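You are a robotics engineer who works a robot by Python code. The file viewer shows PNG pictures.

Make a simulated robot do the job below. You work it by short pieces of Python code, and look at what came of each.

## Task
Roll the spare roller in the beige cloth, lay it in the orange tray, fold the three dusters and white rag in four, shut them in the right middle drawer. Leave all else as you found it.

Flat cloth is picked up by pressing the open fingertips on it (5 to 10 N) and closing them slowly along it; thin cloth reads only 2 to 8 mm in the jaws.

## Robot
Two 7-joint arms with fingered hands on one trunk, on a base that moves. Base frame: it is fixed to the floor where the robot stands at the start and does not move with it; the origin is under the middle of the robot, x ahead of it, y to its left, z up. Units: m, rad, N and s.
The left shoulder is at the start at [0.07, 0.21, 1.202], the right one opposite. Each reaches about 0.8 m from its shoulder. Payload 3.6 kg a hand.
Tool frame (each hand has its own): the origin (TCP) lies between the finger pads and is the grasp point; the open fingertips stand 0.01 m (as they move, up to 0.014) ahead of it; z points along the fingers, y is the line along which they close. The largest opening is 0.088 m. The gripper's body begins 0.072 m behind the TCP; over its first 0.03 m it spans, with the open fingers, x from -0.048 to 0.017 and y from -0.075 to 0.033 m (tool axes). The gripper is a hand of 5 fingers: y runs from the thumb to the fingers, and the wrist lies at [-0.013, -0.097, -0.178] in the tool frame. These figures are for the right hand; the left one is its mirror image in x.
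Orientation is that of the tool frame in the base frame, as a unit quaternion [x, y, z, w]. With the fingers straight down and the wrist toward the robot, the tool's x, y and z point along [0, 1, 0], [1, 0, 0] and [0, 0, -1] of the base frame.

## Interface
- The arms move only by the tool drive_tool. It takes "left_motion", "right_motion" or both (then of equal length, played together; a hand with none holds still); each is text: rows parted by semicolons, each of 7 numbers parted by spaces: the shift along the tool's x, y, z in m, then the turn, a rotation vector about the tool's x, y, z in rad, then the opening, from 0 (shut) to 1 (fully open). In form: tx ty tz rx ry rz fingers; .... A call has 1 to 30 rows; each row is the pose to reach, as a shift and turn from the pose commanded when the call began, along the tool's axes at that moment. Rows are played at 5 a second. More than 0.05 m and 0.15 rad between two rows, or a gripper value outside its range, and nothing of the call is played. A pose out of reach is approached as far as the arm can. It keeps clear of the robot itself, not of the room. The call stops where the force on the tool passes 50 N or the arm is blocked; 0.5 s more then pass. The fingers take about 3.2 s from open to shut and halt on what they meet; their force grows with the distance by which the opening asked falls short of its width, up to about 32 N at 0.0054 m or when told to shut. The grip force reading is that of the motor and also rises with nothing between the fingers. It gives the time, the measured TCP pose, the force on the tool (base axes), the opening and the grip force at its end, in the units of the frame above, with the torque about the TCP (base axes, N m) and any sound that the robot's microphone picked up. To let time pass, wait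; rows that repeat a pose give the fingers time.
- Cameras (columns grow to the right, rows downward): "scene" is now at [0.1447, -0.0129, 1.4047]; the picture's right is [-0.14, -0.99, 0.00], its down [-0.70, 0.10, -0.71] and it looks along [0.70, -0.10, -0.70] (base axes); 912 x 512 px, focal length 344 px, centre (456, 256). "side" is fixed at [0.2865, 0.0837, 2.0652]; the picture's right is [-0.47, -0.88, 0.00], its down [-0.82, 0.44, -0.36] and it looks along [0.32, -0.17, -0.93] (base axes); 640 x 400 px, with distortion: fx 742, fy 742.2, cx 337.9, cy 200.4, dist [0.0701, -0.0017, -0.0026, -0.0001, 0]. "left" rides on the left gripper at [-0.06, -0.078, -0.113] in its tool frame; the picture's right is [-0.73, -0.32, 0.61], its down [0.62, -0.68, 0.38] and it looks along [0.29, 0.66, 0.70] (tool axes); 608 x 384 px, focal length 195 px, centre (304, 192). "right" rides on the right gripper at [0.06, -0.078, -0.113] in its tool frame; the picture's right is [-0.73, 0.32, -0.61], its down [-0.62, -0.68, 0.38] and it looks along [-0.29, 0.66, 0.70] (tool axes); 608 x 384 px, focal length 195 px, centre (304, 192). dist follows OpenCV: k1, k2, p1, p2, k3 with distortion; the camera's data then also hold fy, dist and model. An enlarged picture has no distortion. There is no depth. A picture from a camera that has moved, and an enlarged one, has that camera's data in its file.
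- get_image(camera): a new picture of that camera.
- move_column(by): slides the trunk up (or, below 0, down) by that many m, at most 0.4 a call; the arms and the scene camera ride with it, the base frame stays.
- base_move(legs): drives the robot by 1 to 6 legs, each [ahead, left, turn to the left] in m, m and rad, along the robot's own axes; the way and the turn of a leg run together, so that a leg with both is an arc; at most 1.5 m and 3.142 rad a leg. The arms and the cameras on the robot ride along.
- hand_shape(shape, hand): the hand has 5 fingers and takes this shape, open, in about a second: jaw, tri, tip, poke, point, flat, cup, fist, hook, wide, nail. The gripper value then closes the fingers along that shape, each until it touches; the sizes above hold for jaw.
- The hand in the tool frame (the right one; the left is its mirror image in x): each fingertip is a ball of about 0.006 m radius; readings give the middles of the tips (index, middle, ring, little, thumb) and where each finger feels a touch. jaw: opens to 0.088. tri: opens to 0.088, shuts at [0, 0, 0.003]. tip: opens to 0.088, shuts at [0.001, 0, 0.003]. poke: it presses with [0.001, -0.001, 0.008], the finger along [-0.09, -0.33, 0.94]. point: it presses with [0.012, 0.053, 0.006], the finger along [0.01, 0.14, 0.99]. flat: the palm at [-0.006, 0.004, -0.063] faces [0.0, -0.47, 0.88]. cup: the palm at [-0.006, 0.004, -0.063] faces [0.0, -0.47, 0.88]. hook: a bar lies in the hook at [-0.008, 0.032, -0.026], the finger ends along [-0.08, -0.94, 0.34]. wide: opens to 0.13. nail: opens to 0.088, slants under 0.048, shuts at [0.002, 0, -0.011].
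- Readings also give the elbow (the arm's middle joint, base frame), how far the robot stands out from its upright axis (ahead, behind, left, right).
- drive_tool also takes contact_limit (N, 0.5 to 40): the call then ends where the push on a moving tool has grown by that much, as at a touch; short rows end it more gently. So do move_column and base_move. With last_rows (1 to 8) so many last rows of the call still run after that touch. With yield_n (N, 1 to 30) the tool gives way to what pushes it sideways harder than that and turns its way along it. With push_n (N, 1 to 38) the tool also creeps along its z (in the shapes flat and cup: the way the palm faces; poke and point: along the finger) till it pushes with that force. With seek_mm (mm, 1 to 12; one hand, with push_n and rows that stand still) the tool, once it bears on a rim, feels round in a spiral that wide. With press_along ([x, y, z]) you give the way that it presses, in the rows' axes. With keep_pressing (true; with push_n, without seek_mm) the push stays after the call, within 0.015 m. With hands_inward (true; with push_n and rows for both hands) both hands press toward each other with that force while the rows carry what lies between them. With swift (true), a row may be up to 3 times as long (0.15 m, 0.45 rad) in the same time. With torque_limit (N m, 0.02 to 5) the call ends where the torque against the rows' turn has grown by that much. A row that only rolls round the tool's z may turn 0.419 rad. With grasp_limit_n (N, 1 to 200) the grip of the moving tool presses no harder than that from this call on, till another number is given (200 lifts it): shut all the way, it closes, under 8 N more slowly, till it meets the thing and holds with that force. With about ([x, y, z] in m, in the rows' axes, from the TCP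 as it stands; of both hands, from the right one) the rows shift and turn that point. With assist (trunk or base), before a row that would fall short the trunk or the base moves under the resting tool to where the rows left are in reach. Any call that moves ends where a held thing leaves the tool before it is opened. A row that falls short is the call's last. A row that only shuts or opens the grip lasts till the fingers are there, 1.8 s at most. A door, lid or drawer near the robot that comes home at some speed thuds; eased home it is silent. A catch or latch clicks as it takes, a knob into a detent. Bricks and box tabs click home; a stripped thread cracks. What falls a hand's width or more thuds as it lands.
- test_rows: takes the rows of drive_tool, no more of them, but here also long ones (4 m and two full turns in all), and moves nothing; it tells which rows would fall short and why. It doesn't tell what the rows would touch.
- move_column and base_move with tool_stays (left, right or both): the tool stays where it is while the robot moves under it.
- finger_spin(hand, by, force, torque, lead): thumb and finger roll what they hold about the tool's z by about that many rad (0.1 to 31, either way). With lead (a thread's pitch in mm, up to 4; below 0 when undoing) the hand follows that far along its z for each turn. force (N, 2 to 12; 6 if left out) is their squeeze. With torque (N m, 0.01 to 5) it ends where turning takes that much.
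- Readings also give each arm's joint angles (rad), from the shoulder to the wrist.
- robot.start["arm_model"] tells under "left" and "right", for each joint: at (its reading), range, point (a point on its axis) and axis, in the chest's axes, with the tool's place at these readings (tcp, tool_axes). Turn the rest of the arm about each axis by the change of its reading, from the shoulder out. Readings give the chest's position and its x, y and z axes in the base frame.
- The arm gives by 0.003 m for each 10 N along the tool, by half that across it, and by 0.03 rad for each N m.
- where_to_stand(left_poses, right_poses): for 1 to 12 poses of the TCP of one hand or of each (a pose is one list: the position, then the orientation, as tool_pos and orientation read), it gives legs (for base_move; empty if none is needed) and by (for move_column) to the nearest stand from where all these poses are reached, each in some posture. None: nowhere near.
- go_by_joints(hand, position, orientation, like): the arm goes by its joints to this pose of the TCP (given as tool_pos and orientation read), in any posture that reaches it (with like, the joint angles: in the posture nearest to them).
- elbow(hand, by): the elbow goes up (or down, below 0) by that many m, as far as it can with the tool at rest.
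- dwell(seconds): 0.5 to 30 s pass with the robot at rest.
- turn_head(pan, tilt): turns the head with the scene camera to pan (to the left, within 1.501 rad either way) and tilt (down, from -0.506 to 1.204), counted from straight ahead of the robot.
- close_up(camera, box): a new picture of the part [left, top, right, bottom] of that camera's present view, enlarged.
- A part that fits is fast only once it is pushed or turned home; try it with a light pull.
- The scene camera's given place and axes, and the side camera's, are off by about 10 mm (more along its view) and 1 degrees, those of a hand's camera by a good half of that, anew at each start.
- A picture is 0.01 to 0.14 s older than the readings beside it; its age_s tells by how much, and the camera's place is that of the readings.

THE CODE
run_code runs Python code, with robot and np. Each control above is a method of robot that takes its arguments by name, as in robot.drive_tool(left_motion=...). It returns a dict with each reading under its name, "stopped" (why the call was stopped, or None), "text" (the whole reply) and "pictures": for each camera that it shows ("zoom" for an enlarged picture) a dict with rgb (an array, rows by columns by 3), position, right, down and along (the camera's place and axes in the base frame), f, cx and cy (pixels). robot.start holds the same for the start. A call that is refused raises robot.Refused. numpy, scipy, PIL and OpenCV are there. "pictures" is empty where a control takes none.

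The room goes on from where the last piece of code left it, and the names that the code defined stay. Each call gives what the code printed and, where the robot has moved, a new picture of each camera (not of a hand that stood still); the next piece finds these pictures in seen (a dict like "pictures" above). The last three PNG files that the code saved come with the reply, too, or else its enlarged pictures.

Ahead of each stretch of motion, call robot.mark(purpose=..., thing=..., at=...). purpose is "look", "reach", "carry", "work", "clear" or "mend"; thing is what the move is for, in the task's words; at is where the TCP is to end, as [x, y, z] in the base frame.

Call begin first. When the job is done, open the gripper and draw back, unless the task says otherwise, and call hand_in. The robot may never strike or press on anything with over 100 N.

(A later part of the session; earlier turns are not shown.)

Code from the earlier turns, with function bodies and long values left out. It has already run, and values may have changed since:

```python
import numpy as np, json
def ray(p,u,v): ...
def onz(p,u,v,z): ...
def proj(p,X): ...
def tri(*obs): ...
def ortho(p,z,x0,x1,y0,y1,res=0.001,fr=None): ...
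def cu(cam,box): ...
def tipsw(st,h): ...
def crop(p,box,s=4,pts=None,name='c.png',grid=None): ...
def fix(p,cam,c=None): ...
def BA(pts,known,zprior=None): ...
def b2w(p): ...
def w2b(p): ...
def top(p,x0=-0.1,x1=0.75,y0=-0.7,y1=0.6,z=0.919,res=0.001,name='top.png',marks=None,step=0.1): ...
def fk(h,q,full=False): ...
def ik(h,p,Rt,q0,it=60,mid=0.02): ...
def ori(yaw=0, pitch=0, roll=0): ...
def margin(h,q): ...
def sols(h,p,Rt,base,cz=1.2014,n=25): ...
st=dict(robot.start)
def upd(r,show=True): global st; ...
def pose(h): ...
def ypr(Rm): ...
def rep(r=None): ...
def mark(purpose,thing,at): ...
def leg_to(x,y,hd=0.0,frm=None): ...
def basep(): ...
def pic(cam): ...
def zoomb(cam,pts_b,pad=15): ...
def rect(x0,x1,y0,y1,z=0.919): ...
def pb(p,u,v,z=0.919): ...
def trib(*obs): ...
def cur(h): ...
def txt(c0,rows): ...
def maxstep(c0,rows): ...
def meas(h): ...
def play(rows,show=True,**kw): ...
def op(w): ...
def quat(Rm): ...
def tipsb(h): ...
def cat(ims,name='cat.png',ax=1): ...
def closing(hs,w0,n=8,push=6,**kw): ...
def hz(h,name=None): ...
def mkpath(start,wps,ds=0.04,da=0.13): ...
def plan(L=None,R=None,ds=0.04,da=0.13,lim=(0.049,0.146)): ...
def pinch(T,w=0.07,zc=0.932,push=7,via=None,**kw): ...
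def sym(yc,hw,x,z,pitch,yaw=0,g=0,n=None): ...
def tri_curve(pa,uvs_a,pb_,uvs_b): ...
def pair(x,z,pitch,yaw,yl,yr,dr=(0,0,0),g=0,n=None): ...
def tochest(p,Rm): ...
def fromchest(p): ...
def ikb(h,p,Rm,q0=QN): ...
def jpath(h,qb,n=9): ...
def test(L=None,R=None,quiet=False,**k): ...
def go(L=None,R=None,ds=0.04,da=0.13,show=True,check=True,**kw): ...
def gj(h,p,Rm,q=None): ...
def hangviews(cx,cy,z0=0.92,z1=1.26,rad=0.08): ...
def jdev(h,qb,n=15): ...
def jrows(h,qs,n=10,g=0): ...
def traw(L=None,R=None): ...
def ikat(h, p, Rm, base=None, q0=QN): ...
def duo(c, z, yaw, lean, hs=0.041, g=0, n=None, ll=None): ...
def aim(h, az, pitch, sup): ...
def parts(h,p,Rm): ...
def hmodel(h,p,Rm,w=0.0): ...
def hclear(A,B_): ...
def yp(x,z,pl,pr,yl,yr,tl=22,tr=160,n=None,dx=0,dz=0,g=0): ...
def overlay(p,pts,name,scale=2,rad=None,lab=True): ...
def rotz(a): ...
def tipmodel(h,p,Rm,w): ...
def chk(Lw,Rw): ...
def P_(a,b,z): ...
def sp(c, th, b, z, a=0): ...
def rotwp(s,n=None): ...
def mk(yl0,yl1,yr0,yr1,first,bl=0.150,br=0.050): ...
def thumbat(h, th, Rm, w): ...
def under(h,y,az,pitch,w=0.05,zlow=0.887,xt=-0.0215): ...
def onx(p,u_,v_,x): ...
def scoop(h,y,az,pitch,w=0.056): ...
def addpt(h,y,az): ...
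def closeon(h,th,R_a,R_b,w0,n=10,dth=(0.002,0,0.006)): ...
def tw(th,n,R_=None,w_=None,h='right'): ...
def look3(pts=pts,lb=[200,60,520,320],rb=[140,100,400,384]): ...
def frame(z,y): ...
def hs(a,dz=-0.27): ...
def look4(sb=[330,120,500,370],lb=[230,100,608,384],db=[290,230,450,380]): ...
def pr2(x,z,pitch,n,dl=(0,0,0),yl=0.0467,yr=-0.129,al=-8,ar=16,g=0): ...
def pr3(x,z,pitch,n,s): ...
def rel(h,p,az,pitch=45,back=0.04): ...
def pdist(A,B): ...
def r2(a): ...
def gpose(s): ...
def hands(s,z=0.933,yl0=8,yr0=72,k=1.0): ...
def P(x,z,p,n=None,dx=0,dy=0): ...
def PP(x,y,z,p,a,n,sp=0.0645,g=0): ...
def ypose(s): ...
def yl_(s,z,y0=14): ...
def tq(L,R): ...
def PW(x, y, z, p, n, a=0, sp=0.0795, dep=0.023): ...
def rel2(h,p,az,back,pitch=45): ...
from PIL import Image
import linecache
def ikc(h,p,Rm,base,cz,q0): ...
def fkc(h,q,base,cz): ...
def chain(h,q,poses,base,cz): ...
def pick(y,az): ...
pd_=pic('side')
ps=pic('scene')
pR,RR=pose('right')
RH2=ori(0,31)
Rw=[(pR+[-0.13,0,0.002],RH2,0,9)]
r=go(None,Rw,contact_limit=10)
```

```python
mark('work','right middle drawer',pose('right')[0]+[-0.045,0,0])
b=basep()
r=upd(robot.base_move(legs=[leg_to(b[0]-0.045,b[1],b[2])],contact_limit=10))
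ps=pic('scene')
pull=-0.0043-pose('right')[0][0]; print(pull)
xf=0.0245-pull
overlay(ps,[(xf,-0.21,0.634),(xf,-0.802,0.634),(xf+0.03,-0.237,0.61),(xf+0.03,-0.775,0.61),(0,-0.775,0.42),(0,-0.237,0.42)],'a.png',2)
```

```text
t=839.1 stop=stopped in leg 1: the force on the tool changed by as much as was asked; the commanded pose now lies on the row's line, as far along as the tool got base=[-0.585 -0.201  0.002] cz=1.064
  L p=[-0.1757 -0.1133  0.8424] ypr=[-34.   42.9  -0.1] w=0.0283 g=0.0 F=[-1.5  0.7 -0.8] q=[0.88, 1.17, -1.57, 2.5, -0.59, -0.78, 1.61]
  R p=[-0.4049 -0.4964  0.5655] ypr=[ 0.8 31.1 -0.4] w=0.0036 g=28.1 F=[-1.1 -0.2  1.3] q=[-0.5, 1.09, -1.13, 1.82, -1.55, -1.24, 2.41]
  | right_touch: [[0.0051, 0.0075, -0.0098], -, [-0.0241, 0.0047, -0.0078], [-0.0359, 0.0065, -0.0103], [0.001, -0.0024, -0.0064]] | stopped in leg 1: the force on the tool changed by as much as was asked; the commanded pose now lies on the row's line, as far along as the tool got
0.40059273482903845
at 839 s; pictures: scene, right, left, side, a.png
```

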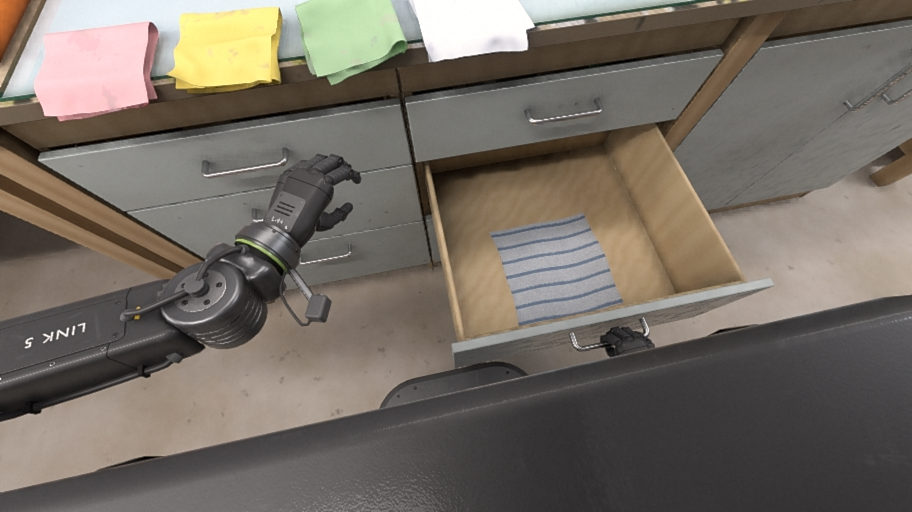

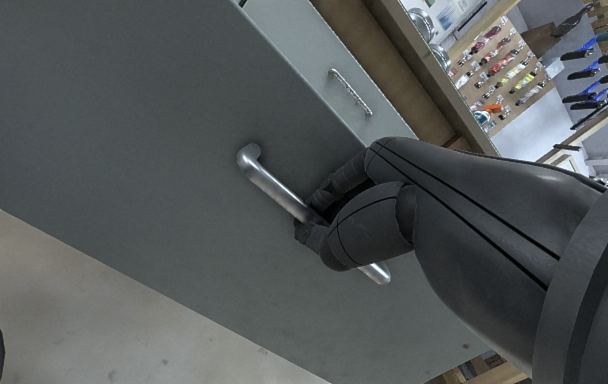

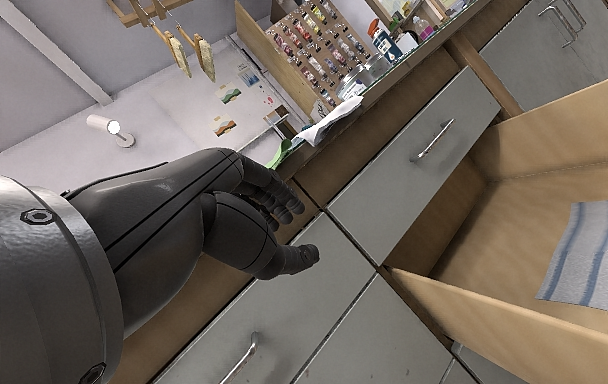

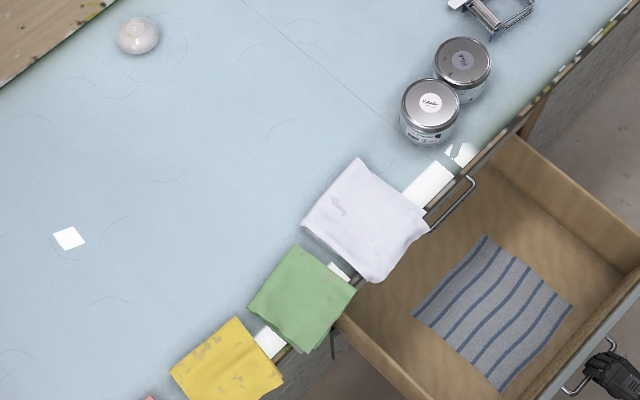

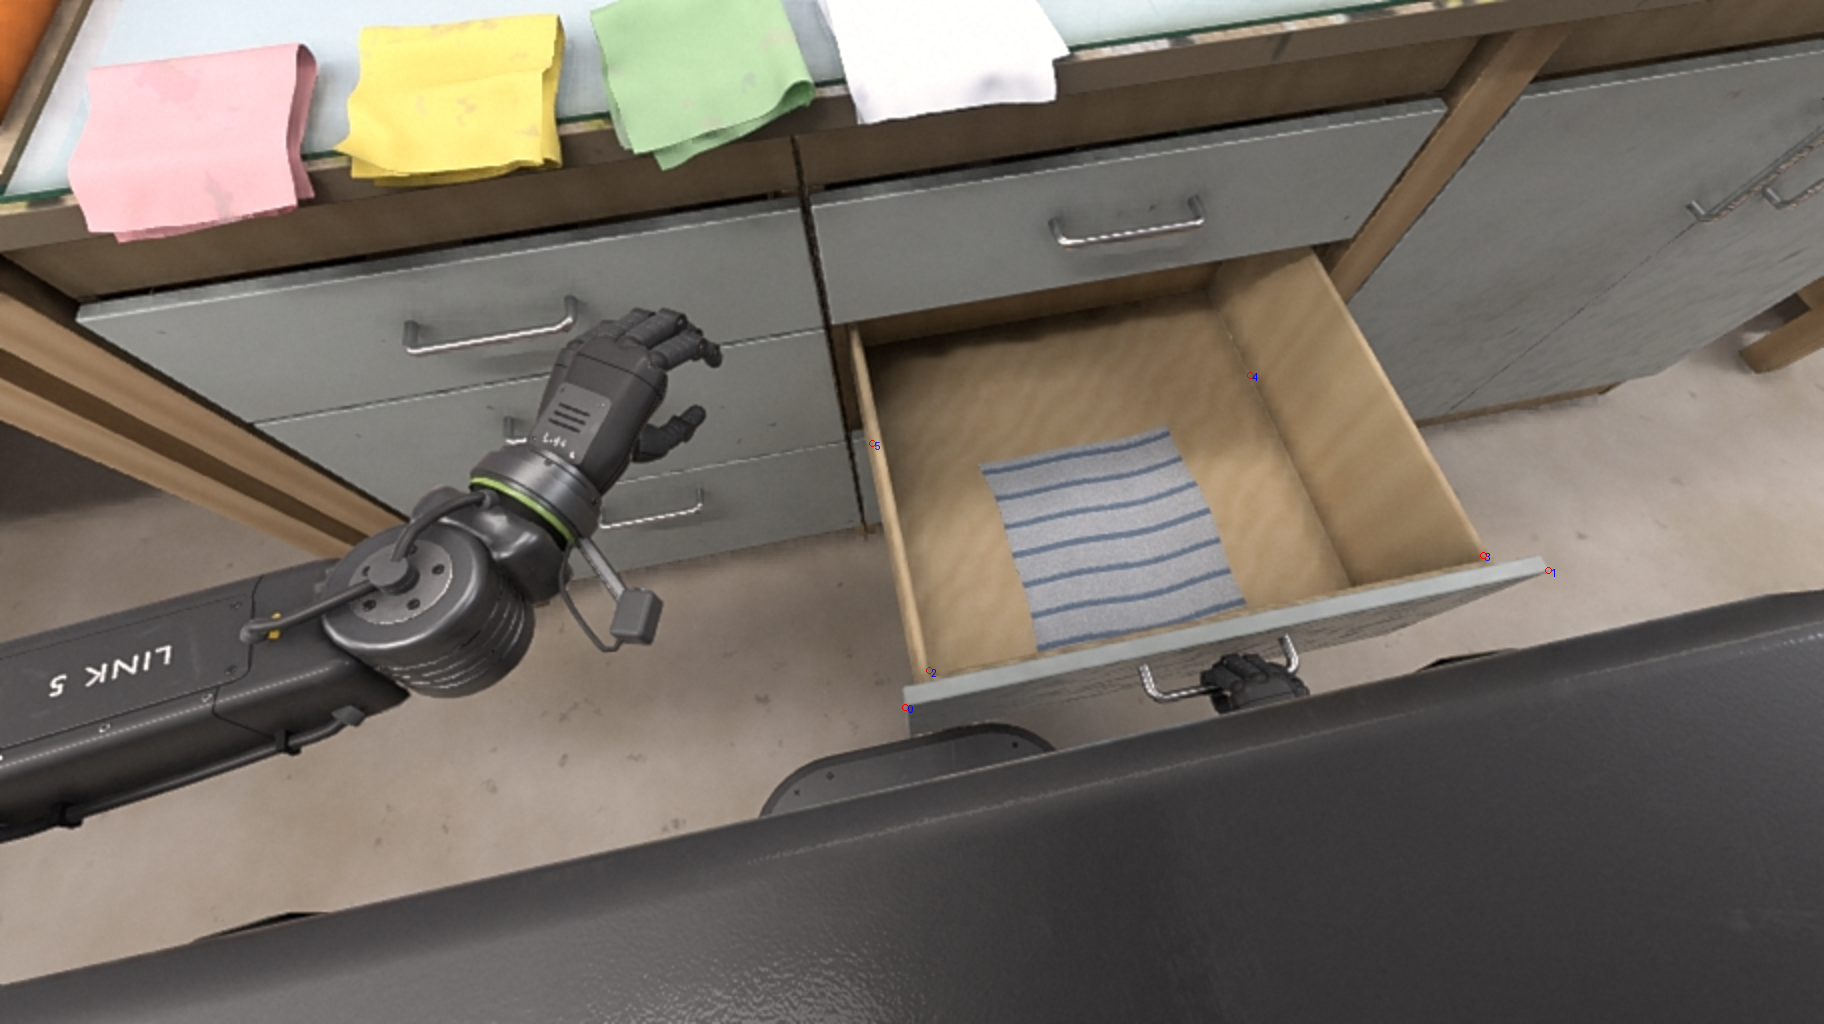

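```python
zd=fix(cu('side',[160,140,450,400]),'side'); Image.fromarray(zd['rgb']).resize((1280,800)).save('a.png')
zl=fix(cu('left',[255,85,375,185]),'left'); Image.fromarray(zl['rgb']).resize((1216,768)).save('b.png')
zs=fix(cu('scene',[280,0,550,110]),'scene'); Image.fromarray(zs['rgb']).save('c.png')
print(zd['rgb'].shape,zl['rgb'].shape,zs['rgb'].shape)
```

```text
(397, 640, 3) (384, 608, 3) (512, 912, 3)
at 839 s; pictures: a.png, b.png, c.png
```

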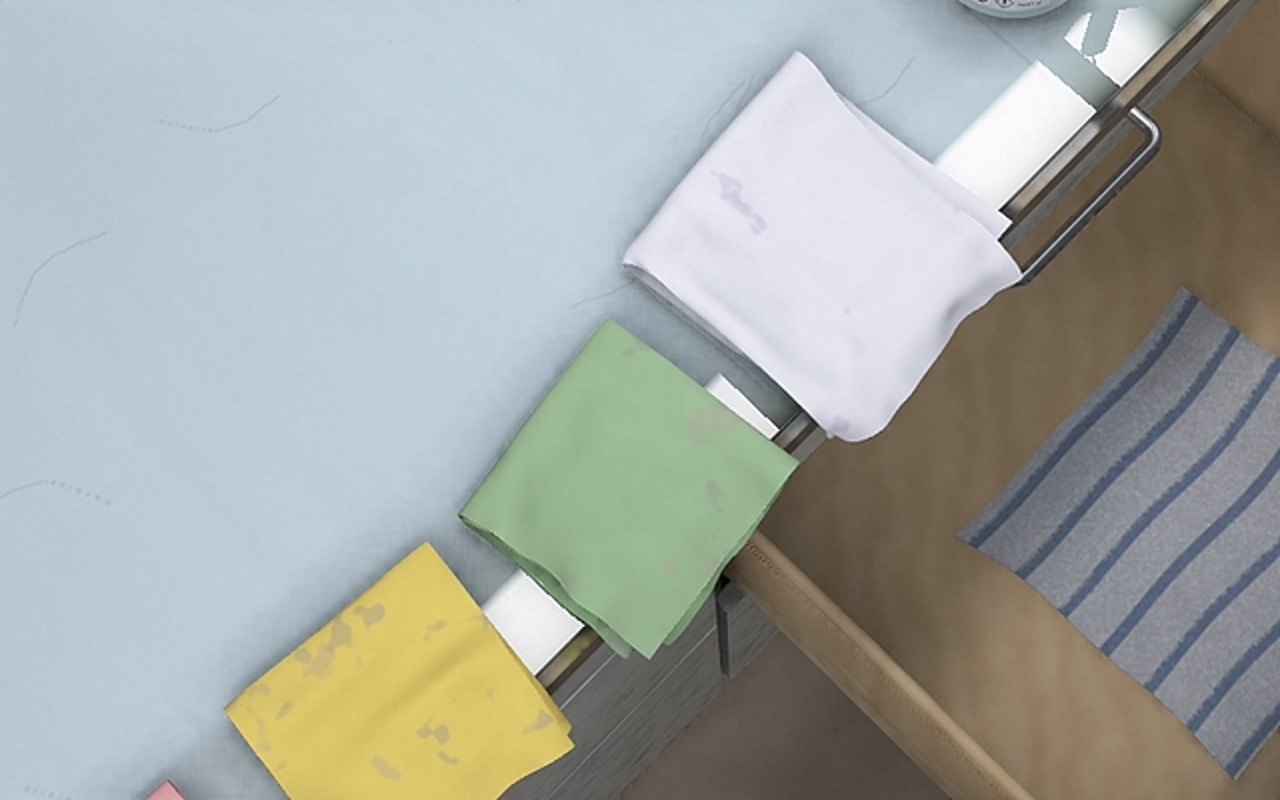

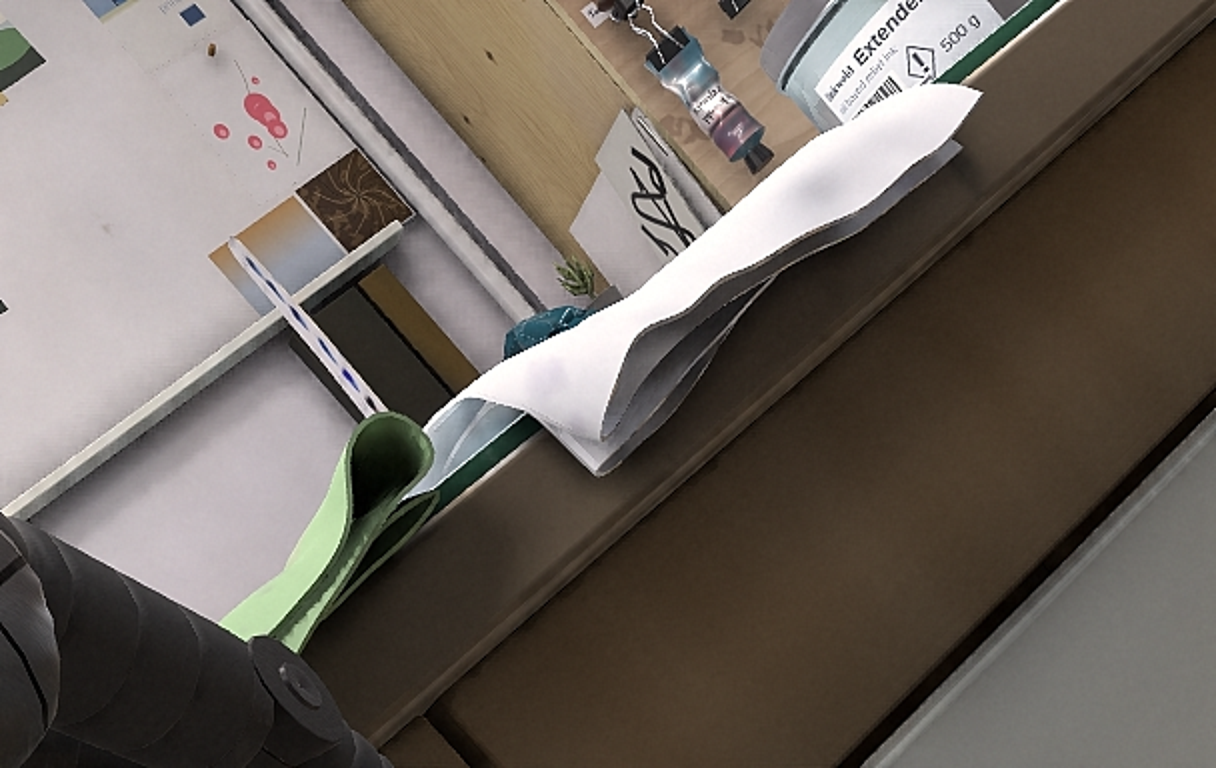

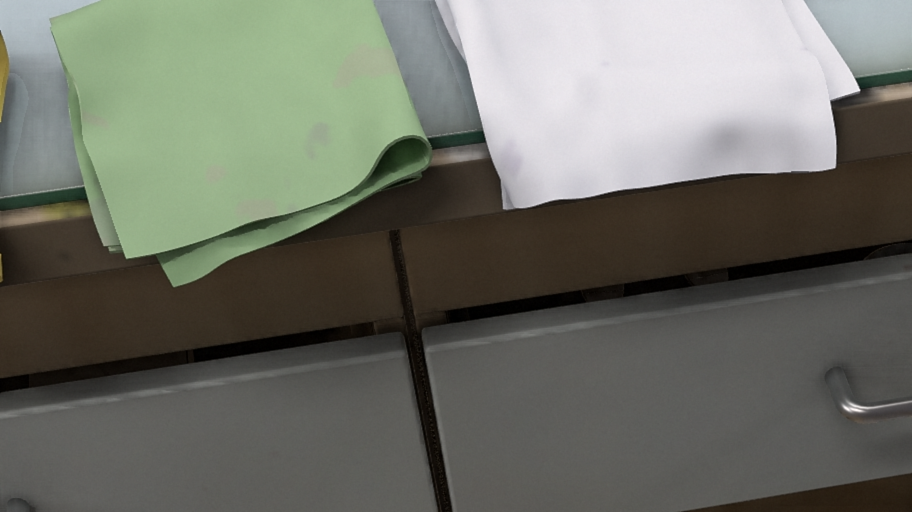

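```python
sd=lambda u,v,z: pb(zd,u/2,v*397/800,z).round(3)
print('white',[sd(*a) for a in [(797,52,0.928),(624,263,0.93),(830,437,0.897),(1022,275,0.91),(1012,224,0.92)]])
print('green',[sd(*a) for a in [(611,320,0.928),(459,516,0.926),(650,659,0.91),(798,464,0.928)]])
print('top edge',tri_curve(zs,[(560,201),(620,191),(680,182),(750,175),(800,172)],zl,[(600/2,440/2),(640/2,333/2),(720/2,282/2),(810/2,235/2),(880/2,195/2),(950/2,135/2),(982/2,93/2)]).round(4))
print('low corner',trib((zs,504,209),(zl,598/2,475/2)))
pR,RR=pose('right'); w=0.056; RS=ori(12,58); yg=-0.312
Rp=thumbat('right',(-0.046,yg-0.007,0.884),RS,w)
Rw=[(pR+[0,0,0.002],RR,op(0.022),3),(pR+[-0.022,0,0.042],ori(0,33),op(0.024),2),(np.array([-0.415,-0.497,0.665]),ori(0,37),op(0.026),2),(np.array([-0.35,-0.485,0.70]),ori(3,41),op(0.032),2),(np.array([-0.22,-0.42,0.77]),ori(10,49),op(0.044),4),(np.array([-0.11,-0.345,0.87]),ori(12,56),op(w),4),(Rp,RS,op(w),3)]
print(Rp,test(None,Rw))
def boxclear(h,rows):
    # least clearance of the hand model to the open drawer's walls, floor, top drawer, its handle and the bench edge
    B=[((XF,-0.802,0.41),(XF+0.019,-0.21,0.634)),((XF,-0.775,0.41),(XF+0.031,-0.237,0.612)),((XF+0.019,-0.237,0.41),(0.15,-0.223,0.615)),((XF+0.019,-0.789,0.41),(0.15,-0.775,0.615)),
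       ((0.0245,-0.81,0.64),(0.5,0.4,0.889)),((-0.014,-0.583,0.73),(0.0245,-0.43,0.744)),((-0.009,-1.5,0.889),(0.5,1.0,0.914))]
    out=[]
    for p,Rm,g in rows:
        P_,r_=hmodel(h,p,Rm,g*0.088); r_=r_.copy(); r_[-4]=0.06
        d=[(np.linalg.norm(P_-np.clip(P_,lo,hi),axis=1)-r_).min() for lo,hi in B]; out.append((round(float(min(d)),3),int(np.argmin(d))))
    return out
XF=-0.378
print(boxclear('right',plan(None,Rw)['right']))
```

```text
white [array([ 0.139, -0.39 ,  0.928]), array([ 0.12 , -0.237,  0.93 ]), array([-0.019, -0.252,  0.897]), array([-0.034, -0.387,  0.91 ]), array([-0.012, -0.401,  0.92 ])]
green [array([ 0.103, -0.21 ,  0.928]), array([ 0.084, -0.083,  0.926]), array([-0.035, -0.102,  0.91 ]), array([-0.022, -0.224,  0.928])]
top edge [[-0.0374 -0.2722  0.9113  0.    ]
 [-0.0339 -0.2974  0.9092  0.0001]
 [-0.0291 -0.3235  0.9058  0.    ]
 [-0.0261 -0.3543  0.9021  0.0001]
 [-0.0281 -0.375   0.902   0.0001]]
low corner (array([-0.0167, -0.2522,  0.8958]), [0.0002, 0.0002])
20 rows: every row is in reach
[-0.0298 -0.3156  0.9143] True
[(0.007, 0), (0.004, 0), (0.001, 0), (0.012, 0), (0.024, 0), (0.024, 0), (0.039, 0), (0.036, 0), (0.042, 0), (0.062, 0), (0.084, 0), (0.109, 0), (0.123, 0), (0.137, 0), (0.132, 6), (0.099, 6), (0.071, 6), (0.042, 6), (0.019, 6), (0.021, 6)]
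at 839 s; pictures: scene, side
```

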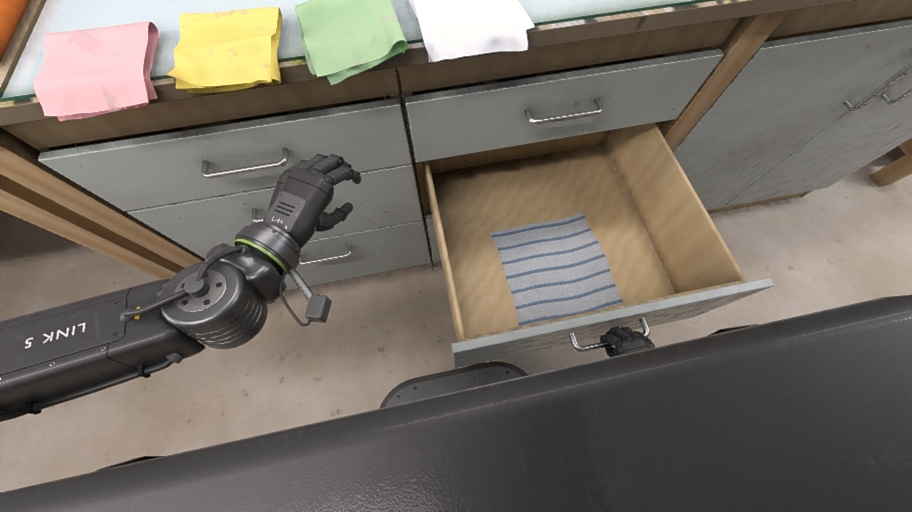

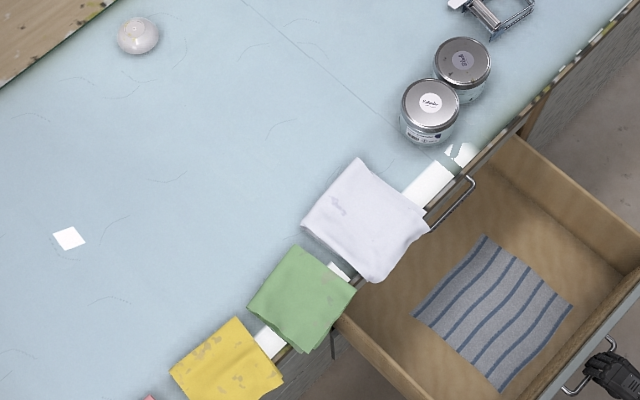

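```python
Rp=thumbat('right',(-0.052,yg-0.008,0.886),RS,w)
Rw=[(pR+[-0.001,0,0.003],RR,op(0.021),3),(pR+[-0.023,0,0.042],ori(0,33),op(0.023),2),(np.array([-0.415,-0.497,0.665]),ori(0,37),op(0.026),2),(np.array([-0.35,-0.485,0.70]),ori(3,41),op(0.032),2),(np.array([-0.22,-0.42,0.785]),ori(10,49),op(0.044),4),(np.array([-0.105,-0.338,0.903]),ori(12,56),op(w),5),(Rp,RS,op(w),3)]
assert test(None,Rw)
rows=plan(None,Rw)['right']
mark('clear','right middle drawer',Rw[1][0])
r=play({'right':rows[:5]},show=False)
mark('reach','white rag',Rp)
r=play({'right':rows[5:]},grasp_limit_n=14)
zr=fix(cu('right',[170,110,400,330]),'right'); Image.fromarray(zr['rgb']).resize((1216,768)).save('a.png')
zl=fix(cu('left',[275,75,395,175]),'left'); Image.fromarray(zl['rgb']).resize((1216,768)).save('b.png')
```

```text
21 rows: every row is in reach
t=844.7 stop=None base=[-0.584 -0.2    0.002] cz=1.064
  L p=[-0.1755 -0.1127  0.8425] ypr=[-34.   42.9  -0.1] w=0.0283 g=0.1 F=[-1.4  0.1  0.1] q=[0.88, 1.17, -1.57, 2.5, -0.59, -0.78, 1.61]
  R p=[-0.0362 -0.3159  0.9174] ypr=[12.  57.8 -0.1] w=0.0546 g=0.0 F=[-1.1  0.2  2.8] q=[0.44, 0.74, -0.76, 2.23, -0.51, -0.85, 1.21]
  | right joints allow a turn about the tool's z of: [1.222, -1.745]
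at 845 s; pictures: scene, right, side, a.png, b.png
```

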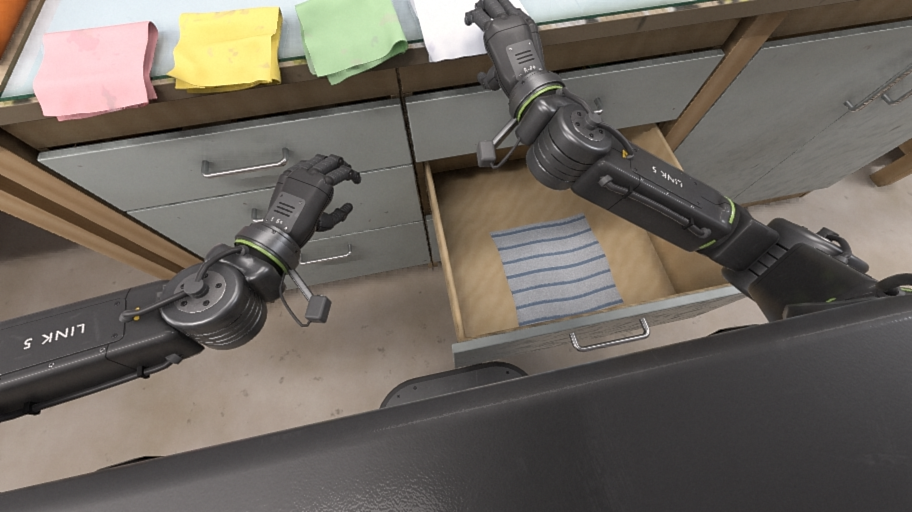

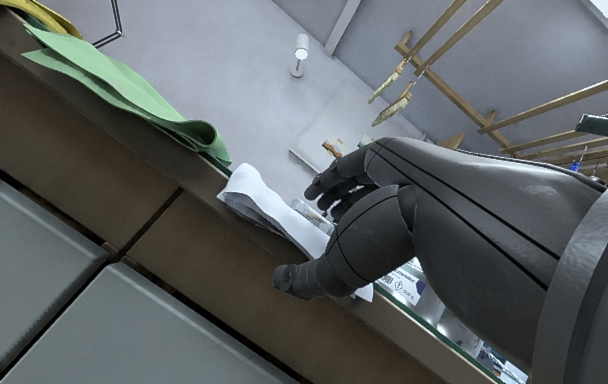

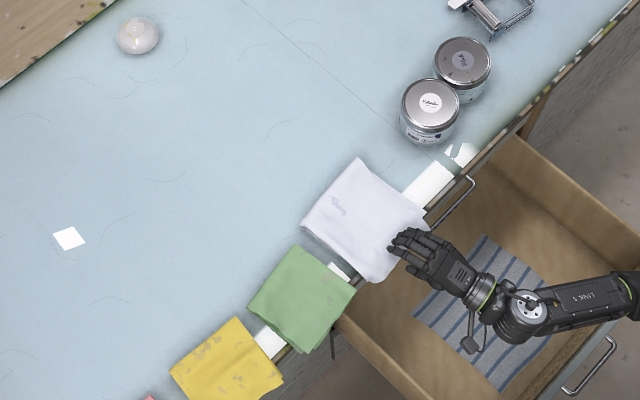

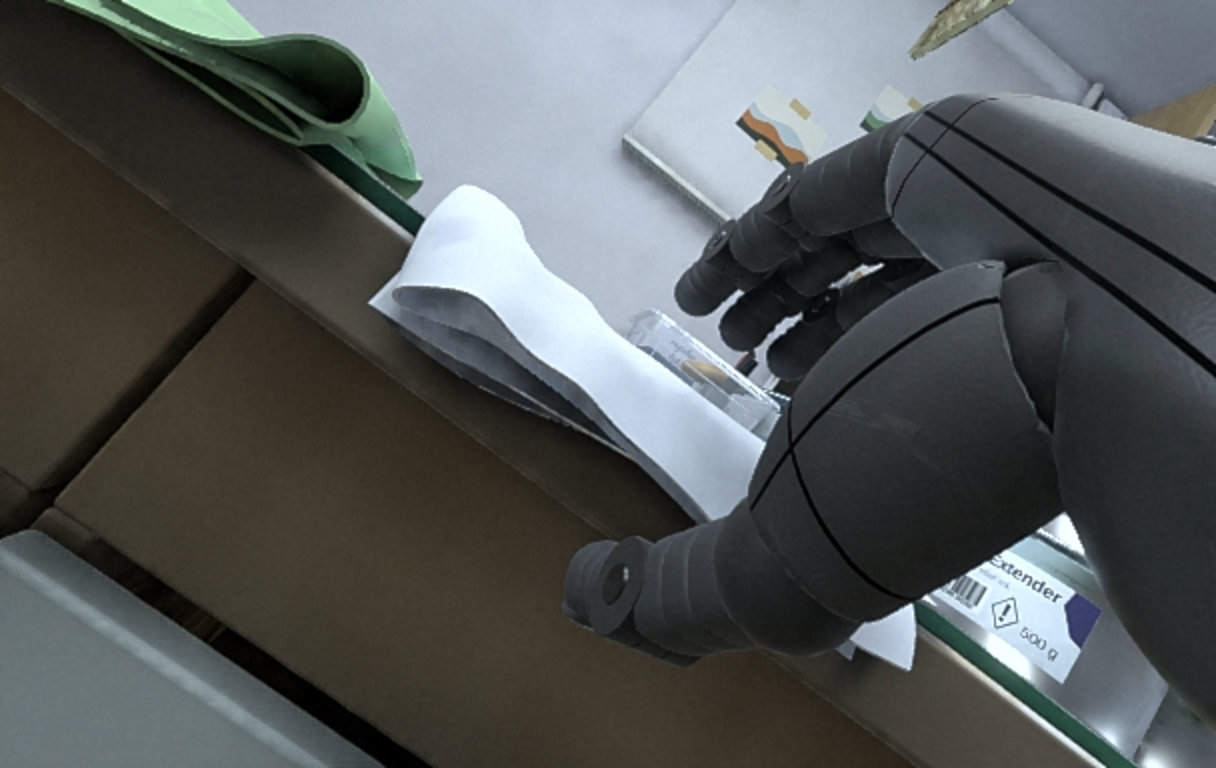

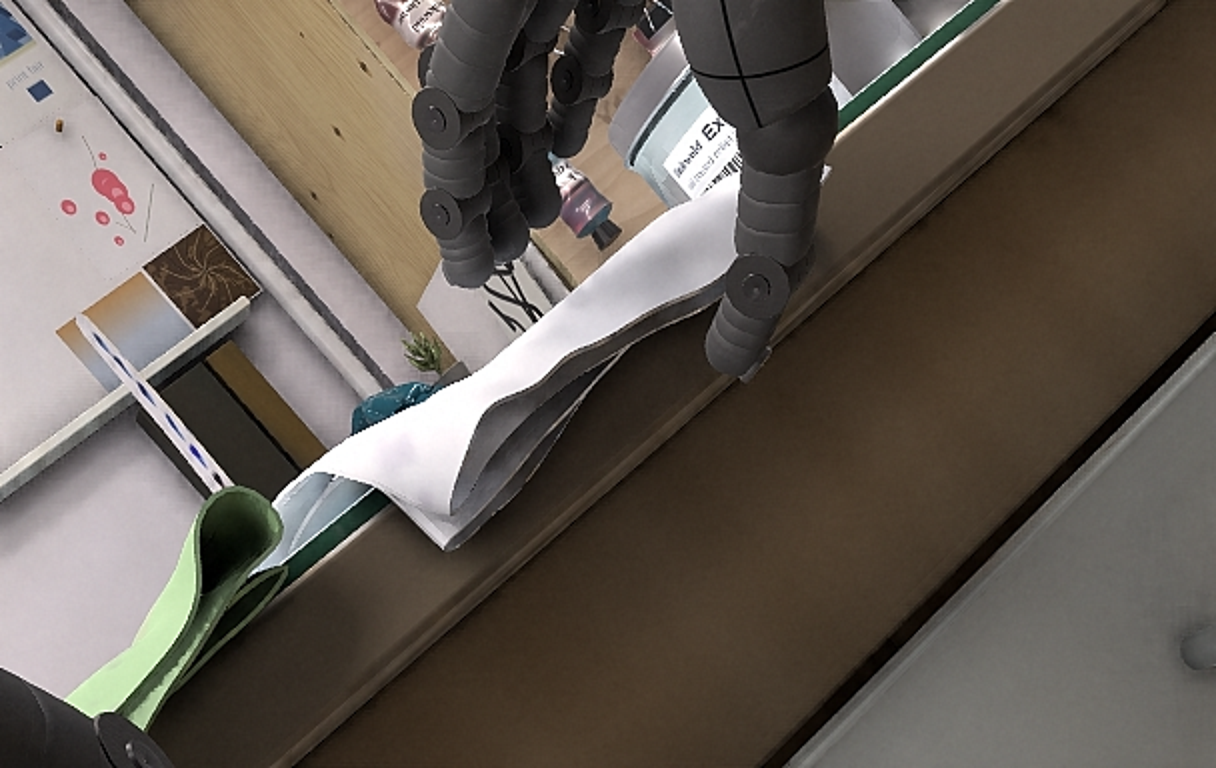

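```python
h2=lambda L:[(u/2,v/2) for u,v in L]
print('lowest',tri_curve(zr,h2([(420,348),(470,382),(530,412),(580,432),(630,458)]),zl,h2([(447,550),(500,510),(535,468),(572,412),(600,375),(625,345)])).round(4))
print('top',tri_curve(zr,h2([(480,297),(530,353),(580,387),(620,432),(680,485)]),zl,h2([(452,514),(487,410),(540,378),(572,352),(620,330),(660,307),(725,275)])).round(4))
print('corner',trib((zr,368/2,303/2),(zl,447/2,550/2)))
print('elbow',w2b(st['right_elbow']).round(3),'tips',tipsb('right').round(4))
print(tri_curve(zr,h2([(345,170),(400,228)]),zl,h2([(300,573),(345,540),(385,510),(440,468)])).round(4))
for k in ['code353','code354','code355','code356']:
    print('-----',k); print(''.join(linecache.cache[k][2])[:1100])
```

```text
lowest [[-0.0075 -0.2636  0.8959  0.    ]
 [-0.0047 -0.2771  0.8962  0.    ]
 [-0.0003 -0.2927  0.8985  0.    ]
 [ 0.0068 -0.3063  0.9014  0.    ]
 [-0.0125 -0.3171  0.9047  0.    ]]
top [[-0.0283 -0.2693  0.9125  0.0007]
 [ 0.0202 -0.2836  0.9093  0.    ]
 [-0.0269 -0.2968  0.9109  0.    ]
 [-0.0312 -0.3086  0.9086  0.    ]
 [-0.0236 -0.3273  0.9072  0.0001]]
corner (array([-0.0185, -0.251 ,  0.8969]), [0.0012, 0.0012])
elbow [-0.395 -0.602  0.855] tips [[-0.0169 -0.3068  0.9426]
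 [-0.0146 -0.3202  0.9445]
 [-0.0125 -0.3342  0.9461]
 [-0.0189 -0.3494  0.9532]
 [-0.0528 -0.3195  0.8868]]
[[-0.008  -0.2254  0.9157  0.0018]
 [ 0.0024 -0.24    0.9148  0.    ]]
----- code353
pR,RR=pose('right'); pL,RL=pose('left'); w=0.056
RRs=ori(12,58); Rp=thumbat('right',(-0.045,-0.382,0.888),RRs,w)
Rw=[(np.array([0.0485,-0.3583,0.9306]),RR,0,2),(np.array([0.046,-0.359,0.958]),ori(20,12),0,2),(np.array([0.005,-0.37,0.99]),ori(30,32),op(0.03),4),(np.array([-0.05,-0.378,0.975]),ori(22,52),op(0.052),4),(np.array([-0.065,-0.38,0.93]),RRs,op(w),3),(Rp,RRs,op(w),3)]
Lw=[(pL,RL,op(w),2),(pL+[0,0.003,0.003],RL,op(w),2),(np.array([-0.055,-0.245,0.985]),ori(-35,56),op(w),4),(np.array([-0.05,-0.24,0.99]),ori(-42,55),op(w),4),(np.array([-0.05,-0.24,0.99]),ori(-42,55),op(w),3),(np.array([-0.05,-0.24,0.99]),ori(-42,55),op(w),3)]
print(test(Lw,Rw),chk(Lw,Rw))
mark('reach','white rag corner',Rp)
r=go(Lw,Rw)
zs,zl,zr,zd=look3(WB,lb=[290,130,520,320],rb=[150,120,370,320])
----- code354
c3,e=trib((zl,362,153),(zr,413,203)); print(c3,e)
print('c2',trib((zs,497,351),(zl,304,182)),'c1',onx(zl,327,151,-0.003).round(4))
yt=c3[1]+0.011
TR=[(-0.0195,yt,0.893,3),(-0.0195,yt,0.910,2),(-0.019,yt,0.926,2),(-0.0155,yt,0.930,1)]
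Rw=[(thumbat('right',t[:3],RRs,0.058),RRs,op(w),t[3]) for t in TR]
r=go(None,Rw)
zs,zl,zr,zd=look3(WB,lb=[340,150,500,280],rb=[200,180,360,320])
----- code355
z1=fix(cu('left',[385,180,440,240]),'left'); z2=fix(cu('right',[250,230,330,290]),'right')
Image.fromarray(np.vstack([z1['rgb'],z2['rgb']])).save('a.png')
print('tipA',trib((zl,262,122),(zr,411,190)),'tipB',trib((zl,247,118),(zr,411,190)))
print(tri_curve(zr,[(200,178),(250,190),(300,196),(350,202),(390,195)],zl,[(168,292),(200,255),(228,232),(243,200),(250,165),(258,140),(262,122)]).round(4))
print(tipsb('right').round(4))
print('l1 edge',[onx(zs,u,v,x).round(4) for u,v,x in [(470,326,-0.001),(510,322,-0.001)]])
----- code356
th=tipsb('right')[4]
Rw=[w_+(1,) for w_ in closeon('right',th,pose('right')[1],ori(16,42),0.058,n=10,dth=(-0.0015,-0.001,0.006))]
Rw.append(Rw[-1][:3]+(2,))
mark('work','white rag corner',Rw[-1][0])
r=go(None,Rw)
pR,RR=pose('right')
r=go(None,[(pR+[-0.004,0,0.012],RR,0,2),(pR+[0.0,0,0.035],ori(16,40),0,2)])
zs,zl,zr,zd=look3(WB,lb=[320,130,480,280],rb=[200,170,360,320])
at 845 s; pictures: none, as the robot has not moved
```

```python
RS=ori(8,58); yt=-0.306
TR=[(-0.024,yt-0.002,0.884,3),(-0.0178,yt,0.888,1),(-0.0182,yt,0.903,2),(-0.0185,yt,0.922,3)]
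Rw=[(thumbat('right',t[:3],RS,0.055),RS,op(w),t[3]) for t in TR]
mark('reach','white rag',Rw[-1][0])
r=go(None,Rw); print(tipsb('right').round(4))
zr=fix(cu('right',[200,160,360,310]),'right'); Image.fromarray(zr['rgb']).resize((1216,768)).save('a.png')
zl=fix(cu('left',[295,85,385,160]),'left'); Image.fromarray(zl['rgb']).resize((1216,768)).save('b.png')
```

```text
t=847.0 stop=None base=[-0.584 -0.2    0.002] cz=1.063
  L p=[-0.1755 -0.1127  0.8424] ypr=[-34.   42.9  -0.1] w=0.0283 g=0.0 F=[-1.1  0.  -0.1] q=[0.88, 1.17, -1.57, 2.5, -0.59, -0.78, 1.61]
  R p=[-0.0019 -0.3035  0.9521] ypr=[ 8.5 58.1 -0.3] w=0.0549 g=0.0 F=[-1.   0.4  2.3] q=[0.59, 0.62, -0.78, 2.15, -0.42, -0.95, 1.1]
  | right joints allow a turn about the tool's z of: [1.047, -1.745]
[[ 0.0179 -0.2956  0.9774]
 [ 0.0193 -0.3092  0.9793]
 [ 0.0205 -0.3232  0.9809]
 [ 0.013  -0.338   0.988 ]
 [-0.0186 -0.3061  0.9214]]
at 847 s; pictures: scene, right, side, a.png, b.png
```

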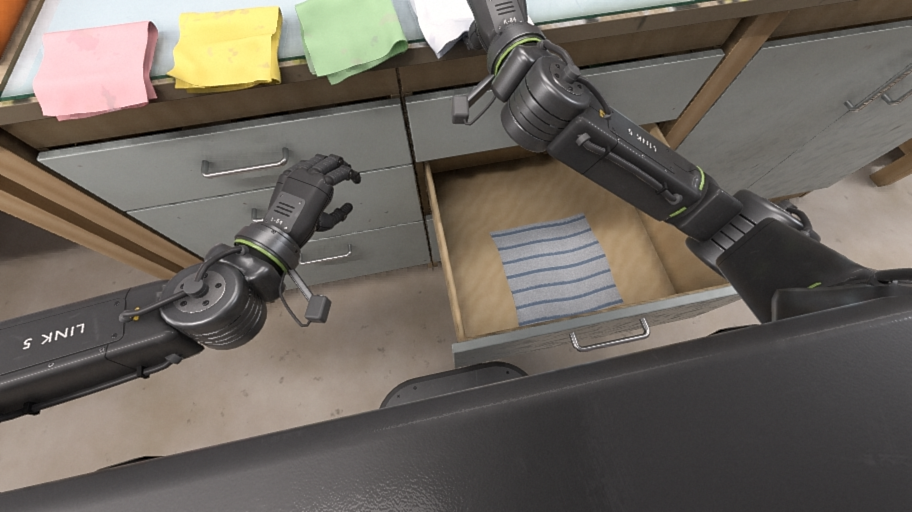

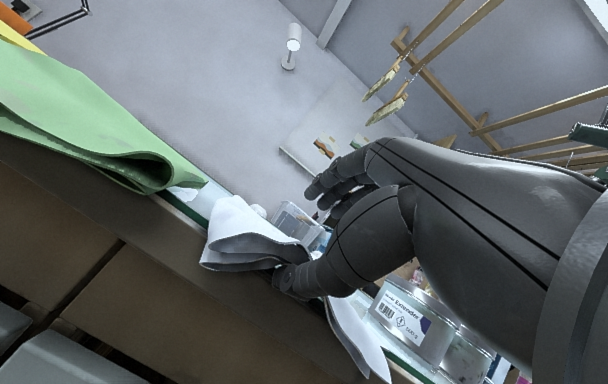

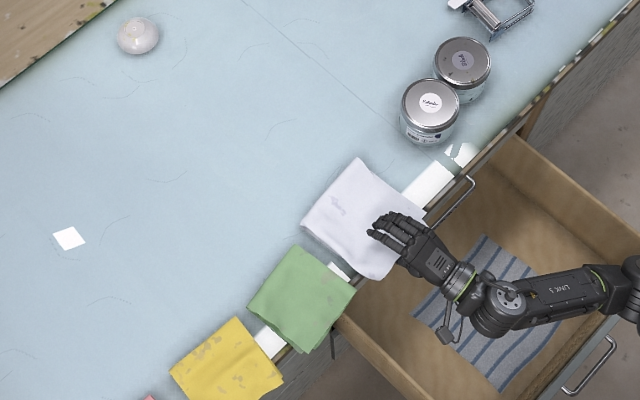

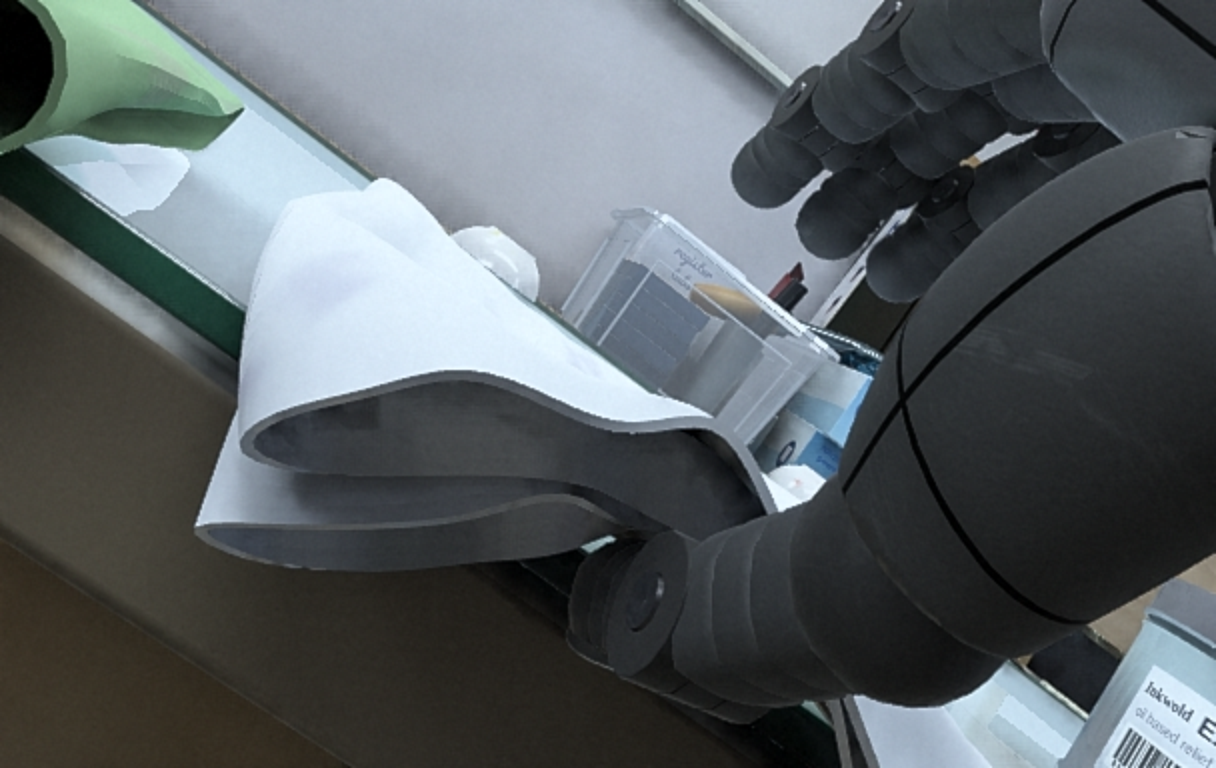

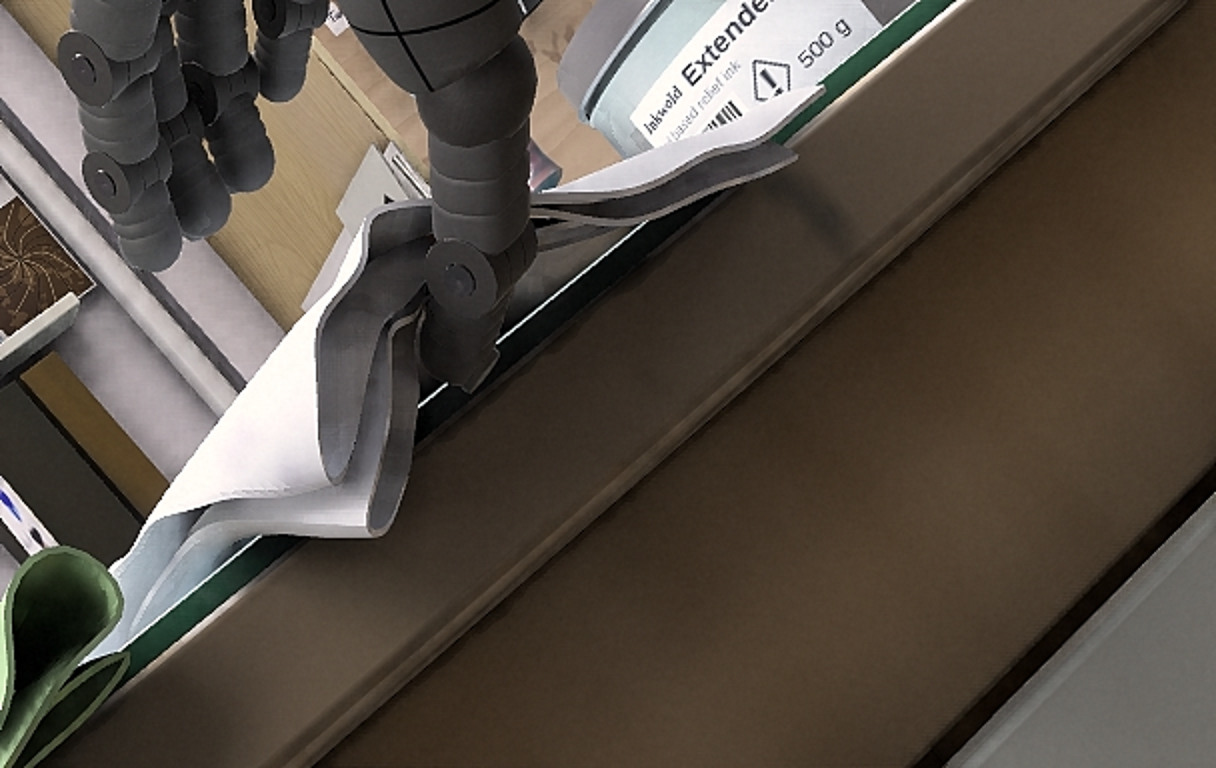

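```python
th=np.array([-0.008,yt,0.9325])
Rw=[(thumbat('right',(-0.0155,yt,0.929),RS,0.055),RS,op(w),1),(thumbat('right',th,RS,0.055),RS,op(w),2)]
Rw+=[w_+(1,) for w_ in closeon('right',th,RS,ori(8,43),0.055,n=10,dth=(0.002,0,0.005))]
Rw.append(Rw[-1][:3]+(2,))
mark('reach','white rag',Rw[-1][0])
r=go(None,Rw,grasp_limit_n=14); print(tipsb('right').round(4))
zr=fix(cu('right',[220,160,380,310]),'right'); Image.fromarray(zr['rgb']).resize((1216,768)).save('a.png')
zl=fix(cu('left',[280,75,370,150]),'left'); Image.fromarray(zl['rgb']).resize((1216,768)).save('b.png')
```

```text
t=850.5 stop=None base=[-0.584 -0.2    0.002] cz=1.064
  L p=[-0.1755 -0.1127  0.8425] ypr=[-34.   42.9  -0.1] w=0.0283 g=0.0 F=[-1.6 -0.  -0.1] q=[0.88, 1.17, -1.57, 2.5, -0.59, -0.78, 1.61]
  R p=[-0.0028 -0.3055  0.9437] ypr=[ 7.3 43.3  0.6] w=0.0000 g=13.8 F=[-0.9  0.3  2.6] q=[0.74, 0.63, -0.8, 2.16, -0.05, -1.18, 0.96]
  | left_mean force: [-1.22, -0.12, 0.07] | right_mean force: [-0.9, 0.03, 2.57] | right joints allow a turn about the tool's z of: [0.349, -4.887]
[[ 0.0024 -0.3005  0.9443]
 [ 0.0041 -0.3125  0.9427]
 [-0.0006 -0.328   0.9425]
 [-0.0052 -0.3417  0.9503]
 [-0.0066 -0.3054  0.9345]]
at 851 s; pictures: scene, right, side, a.png, b.png
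```

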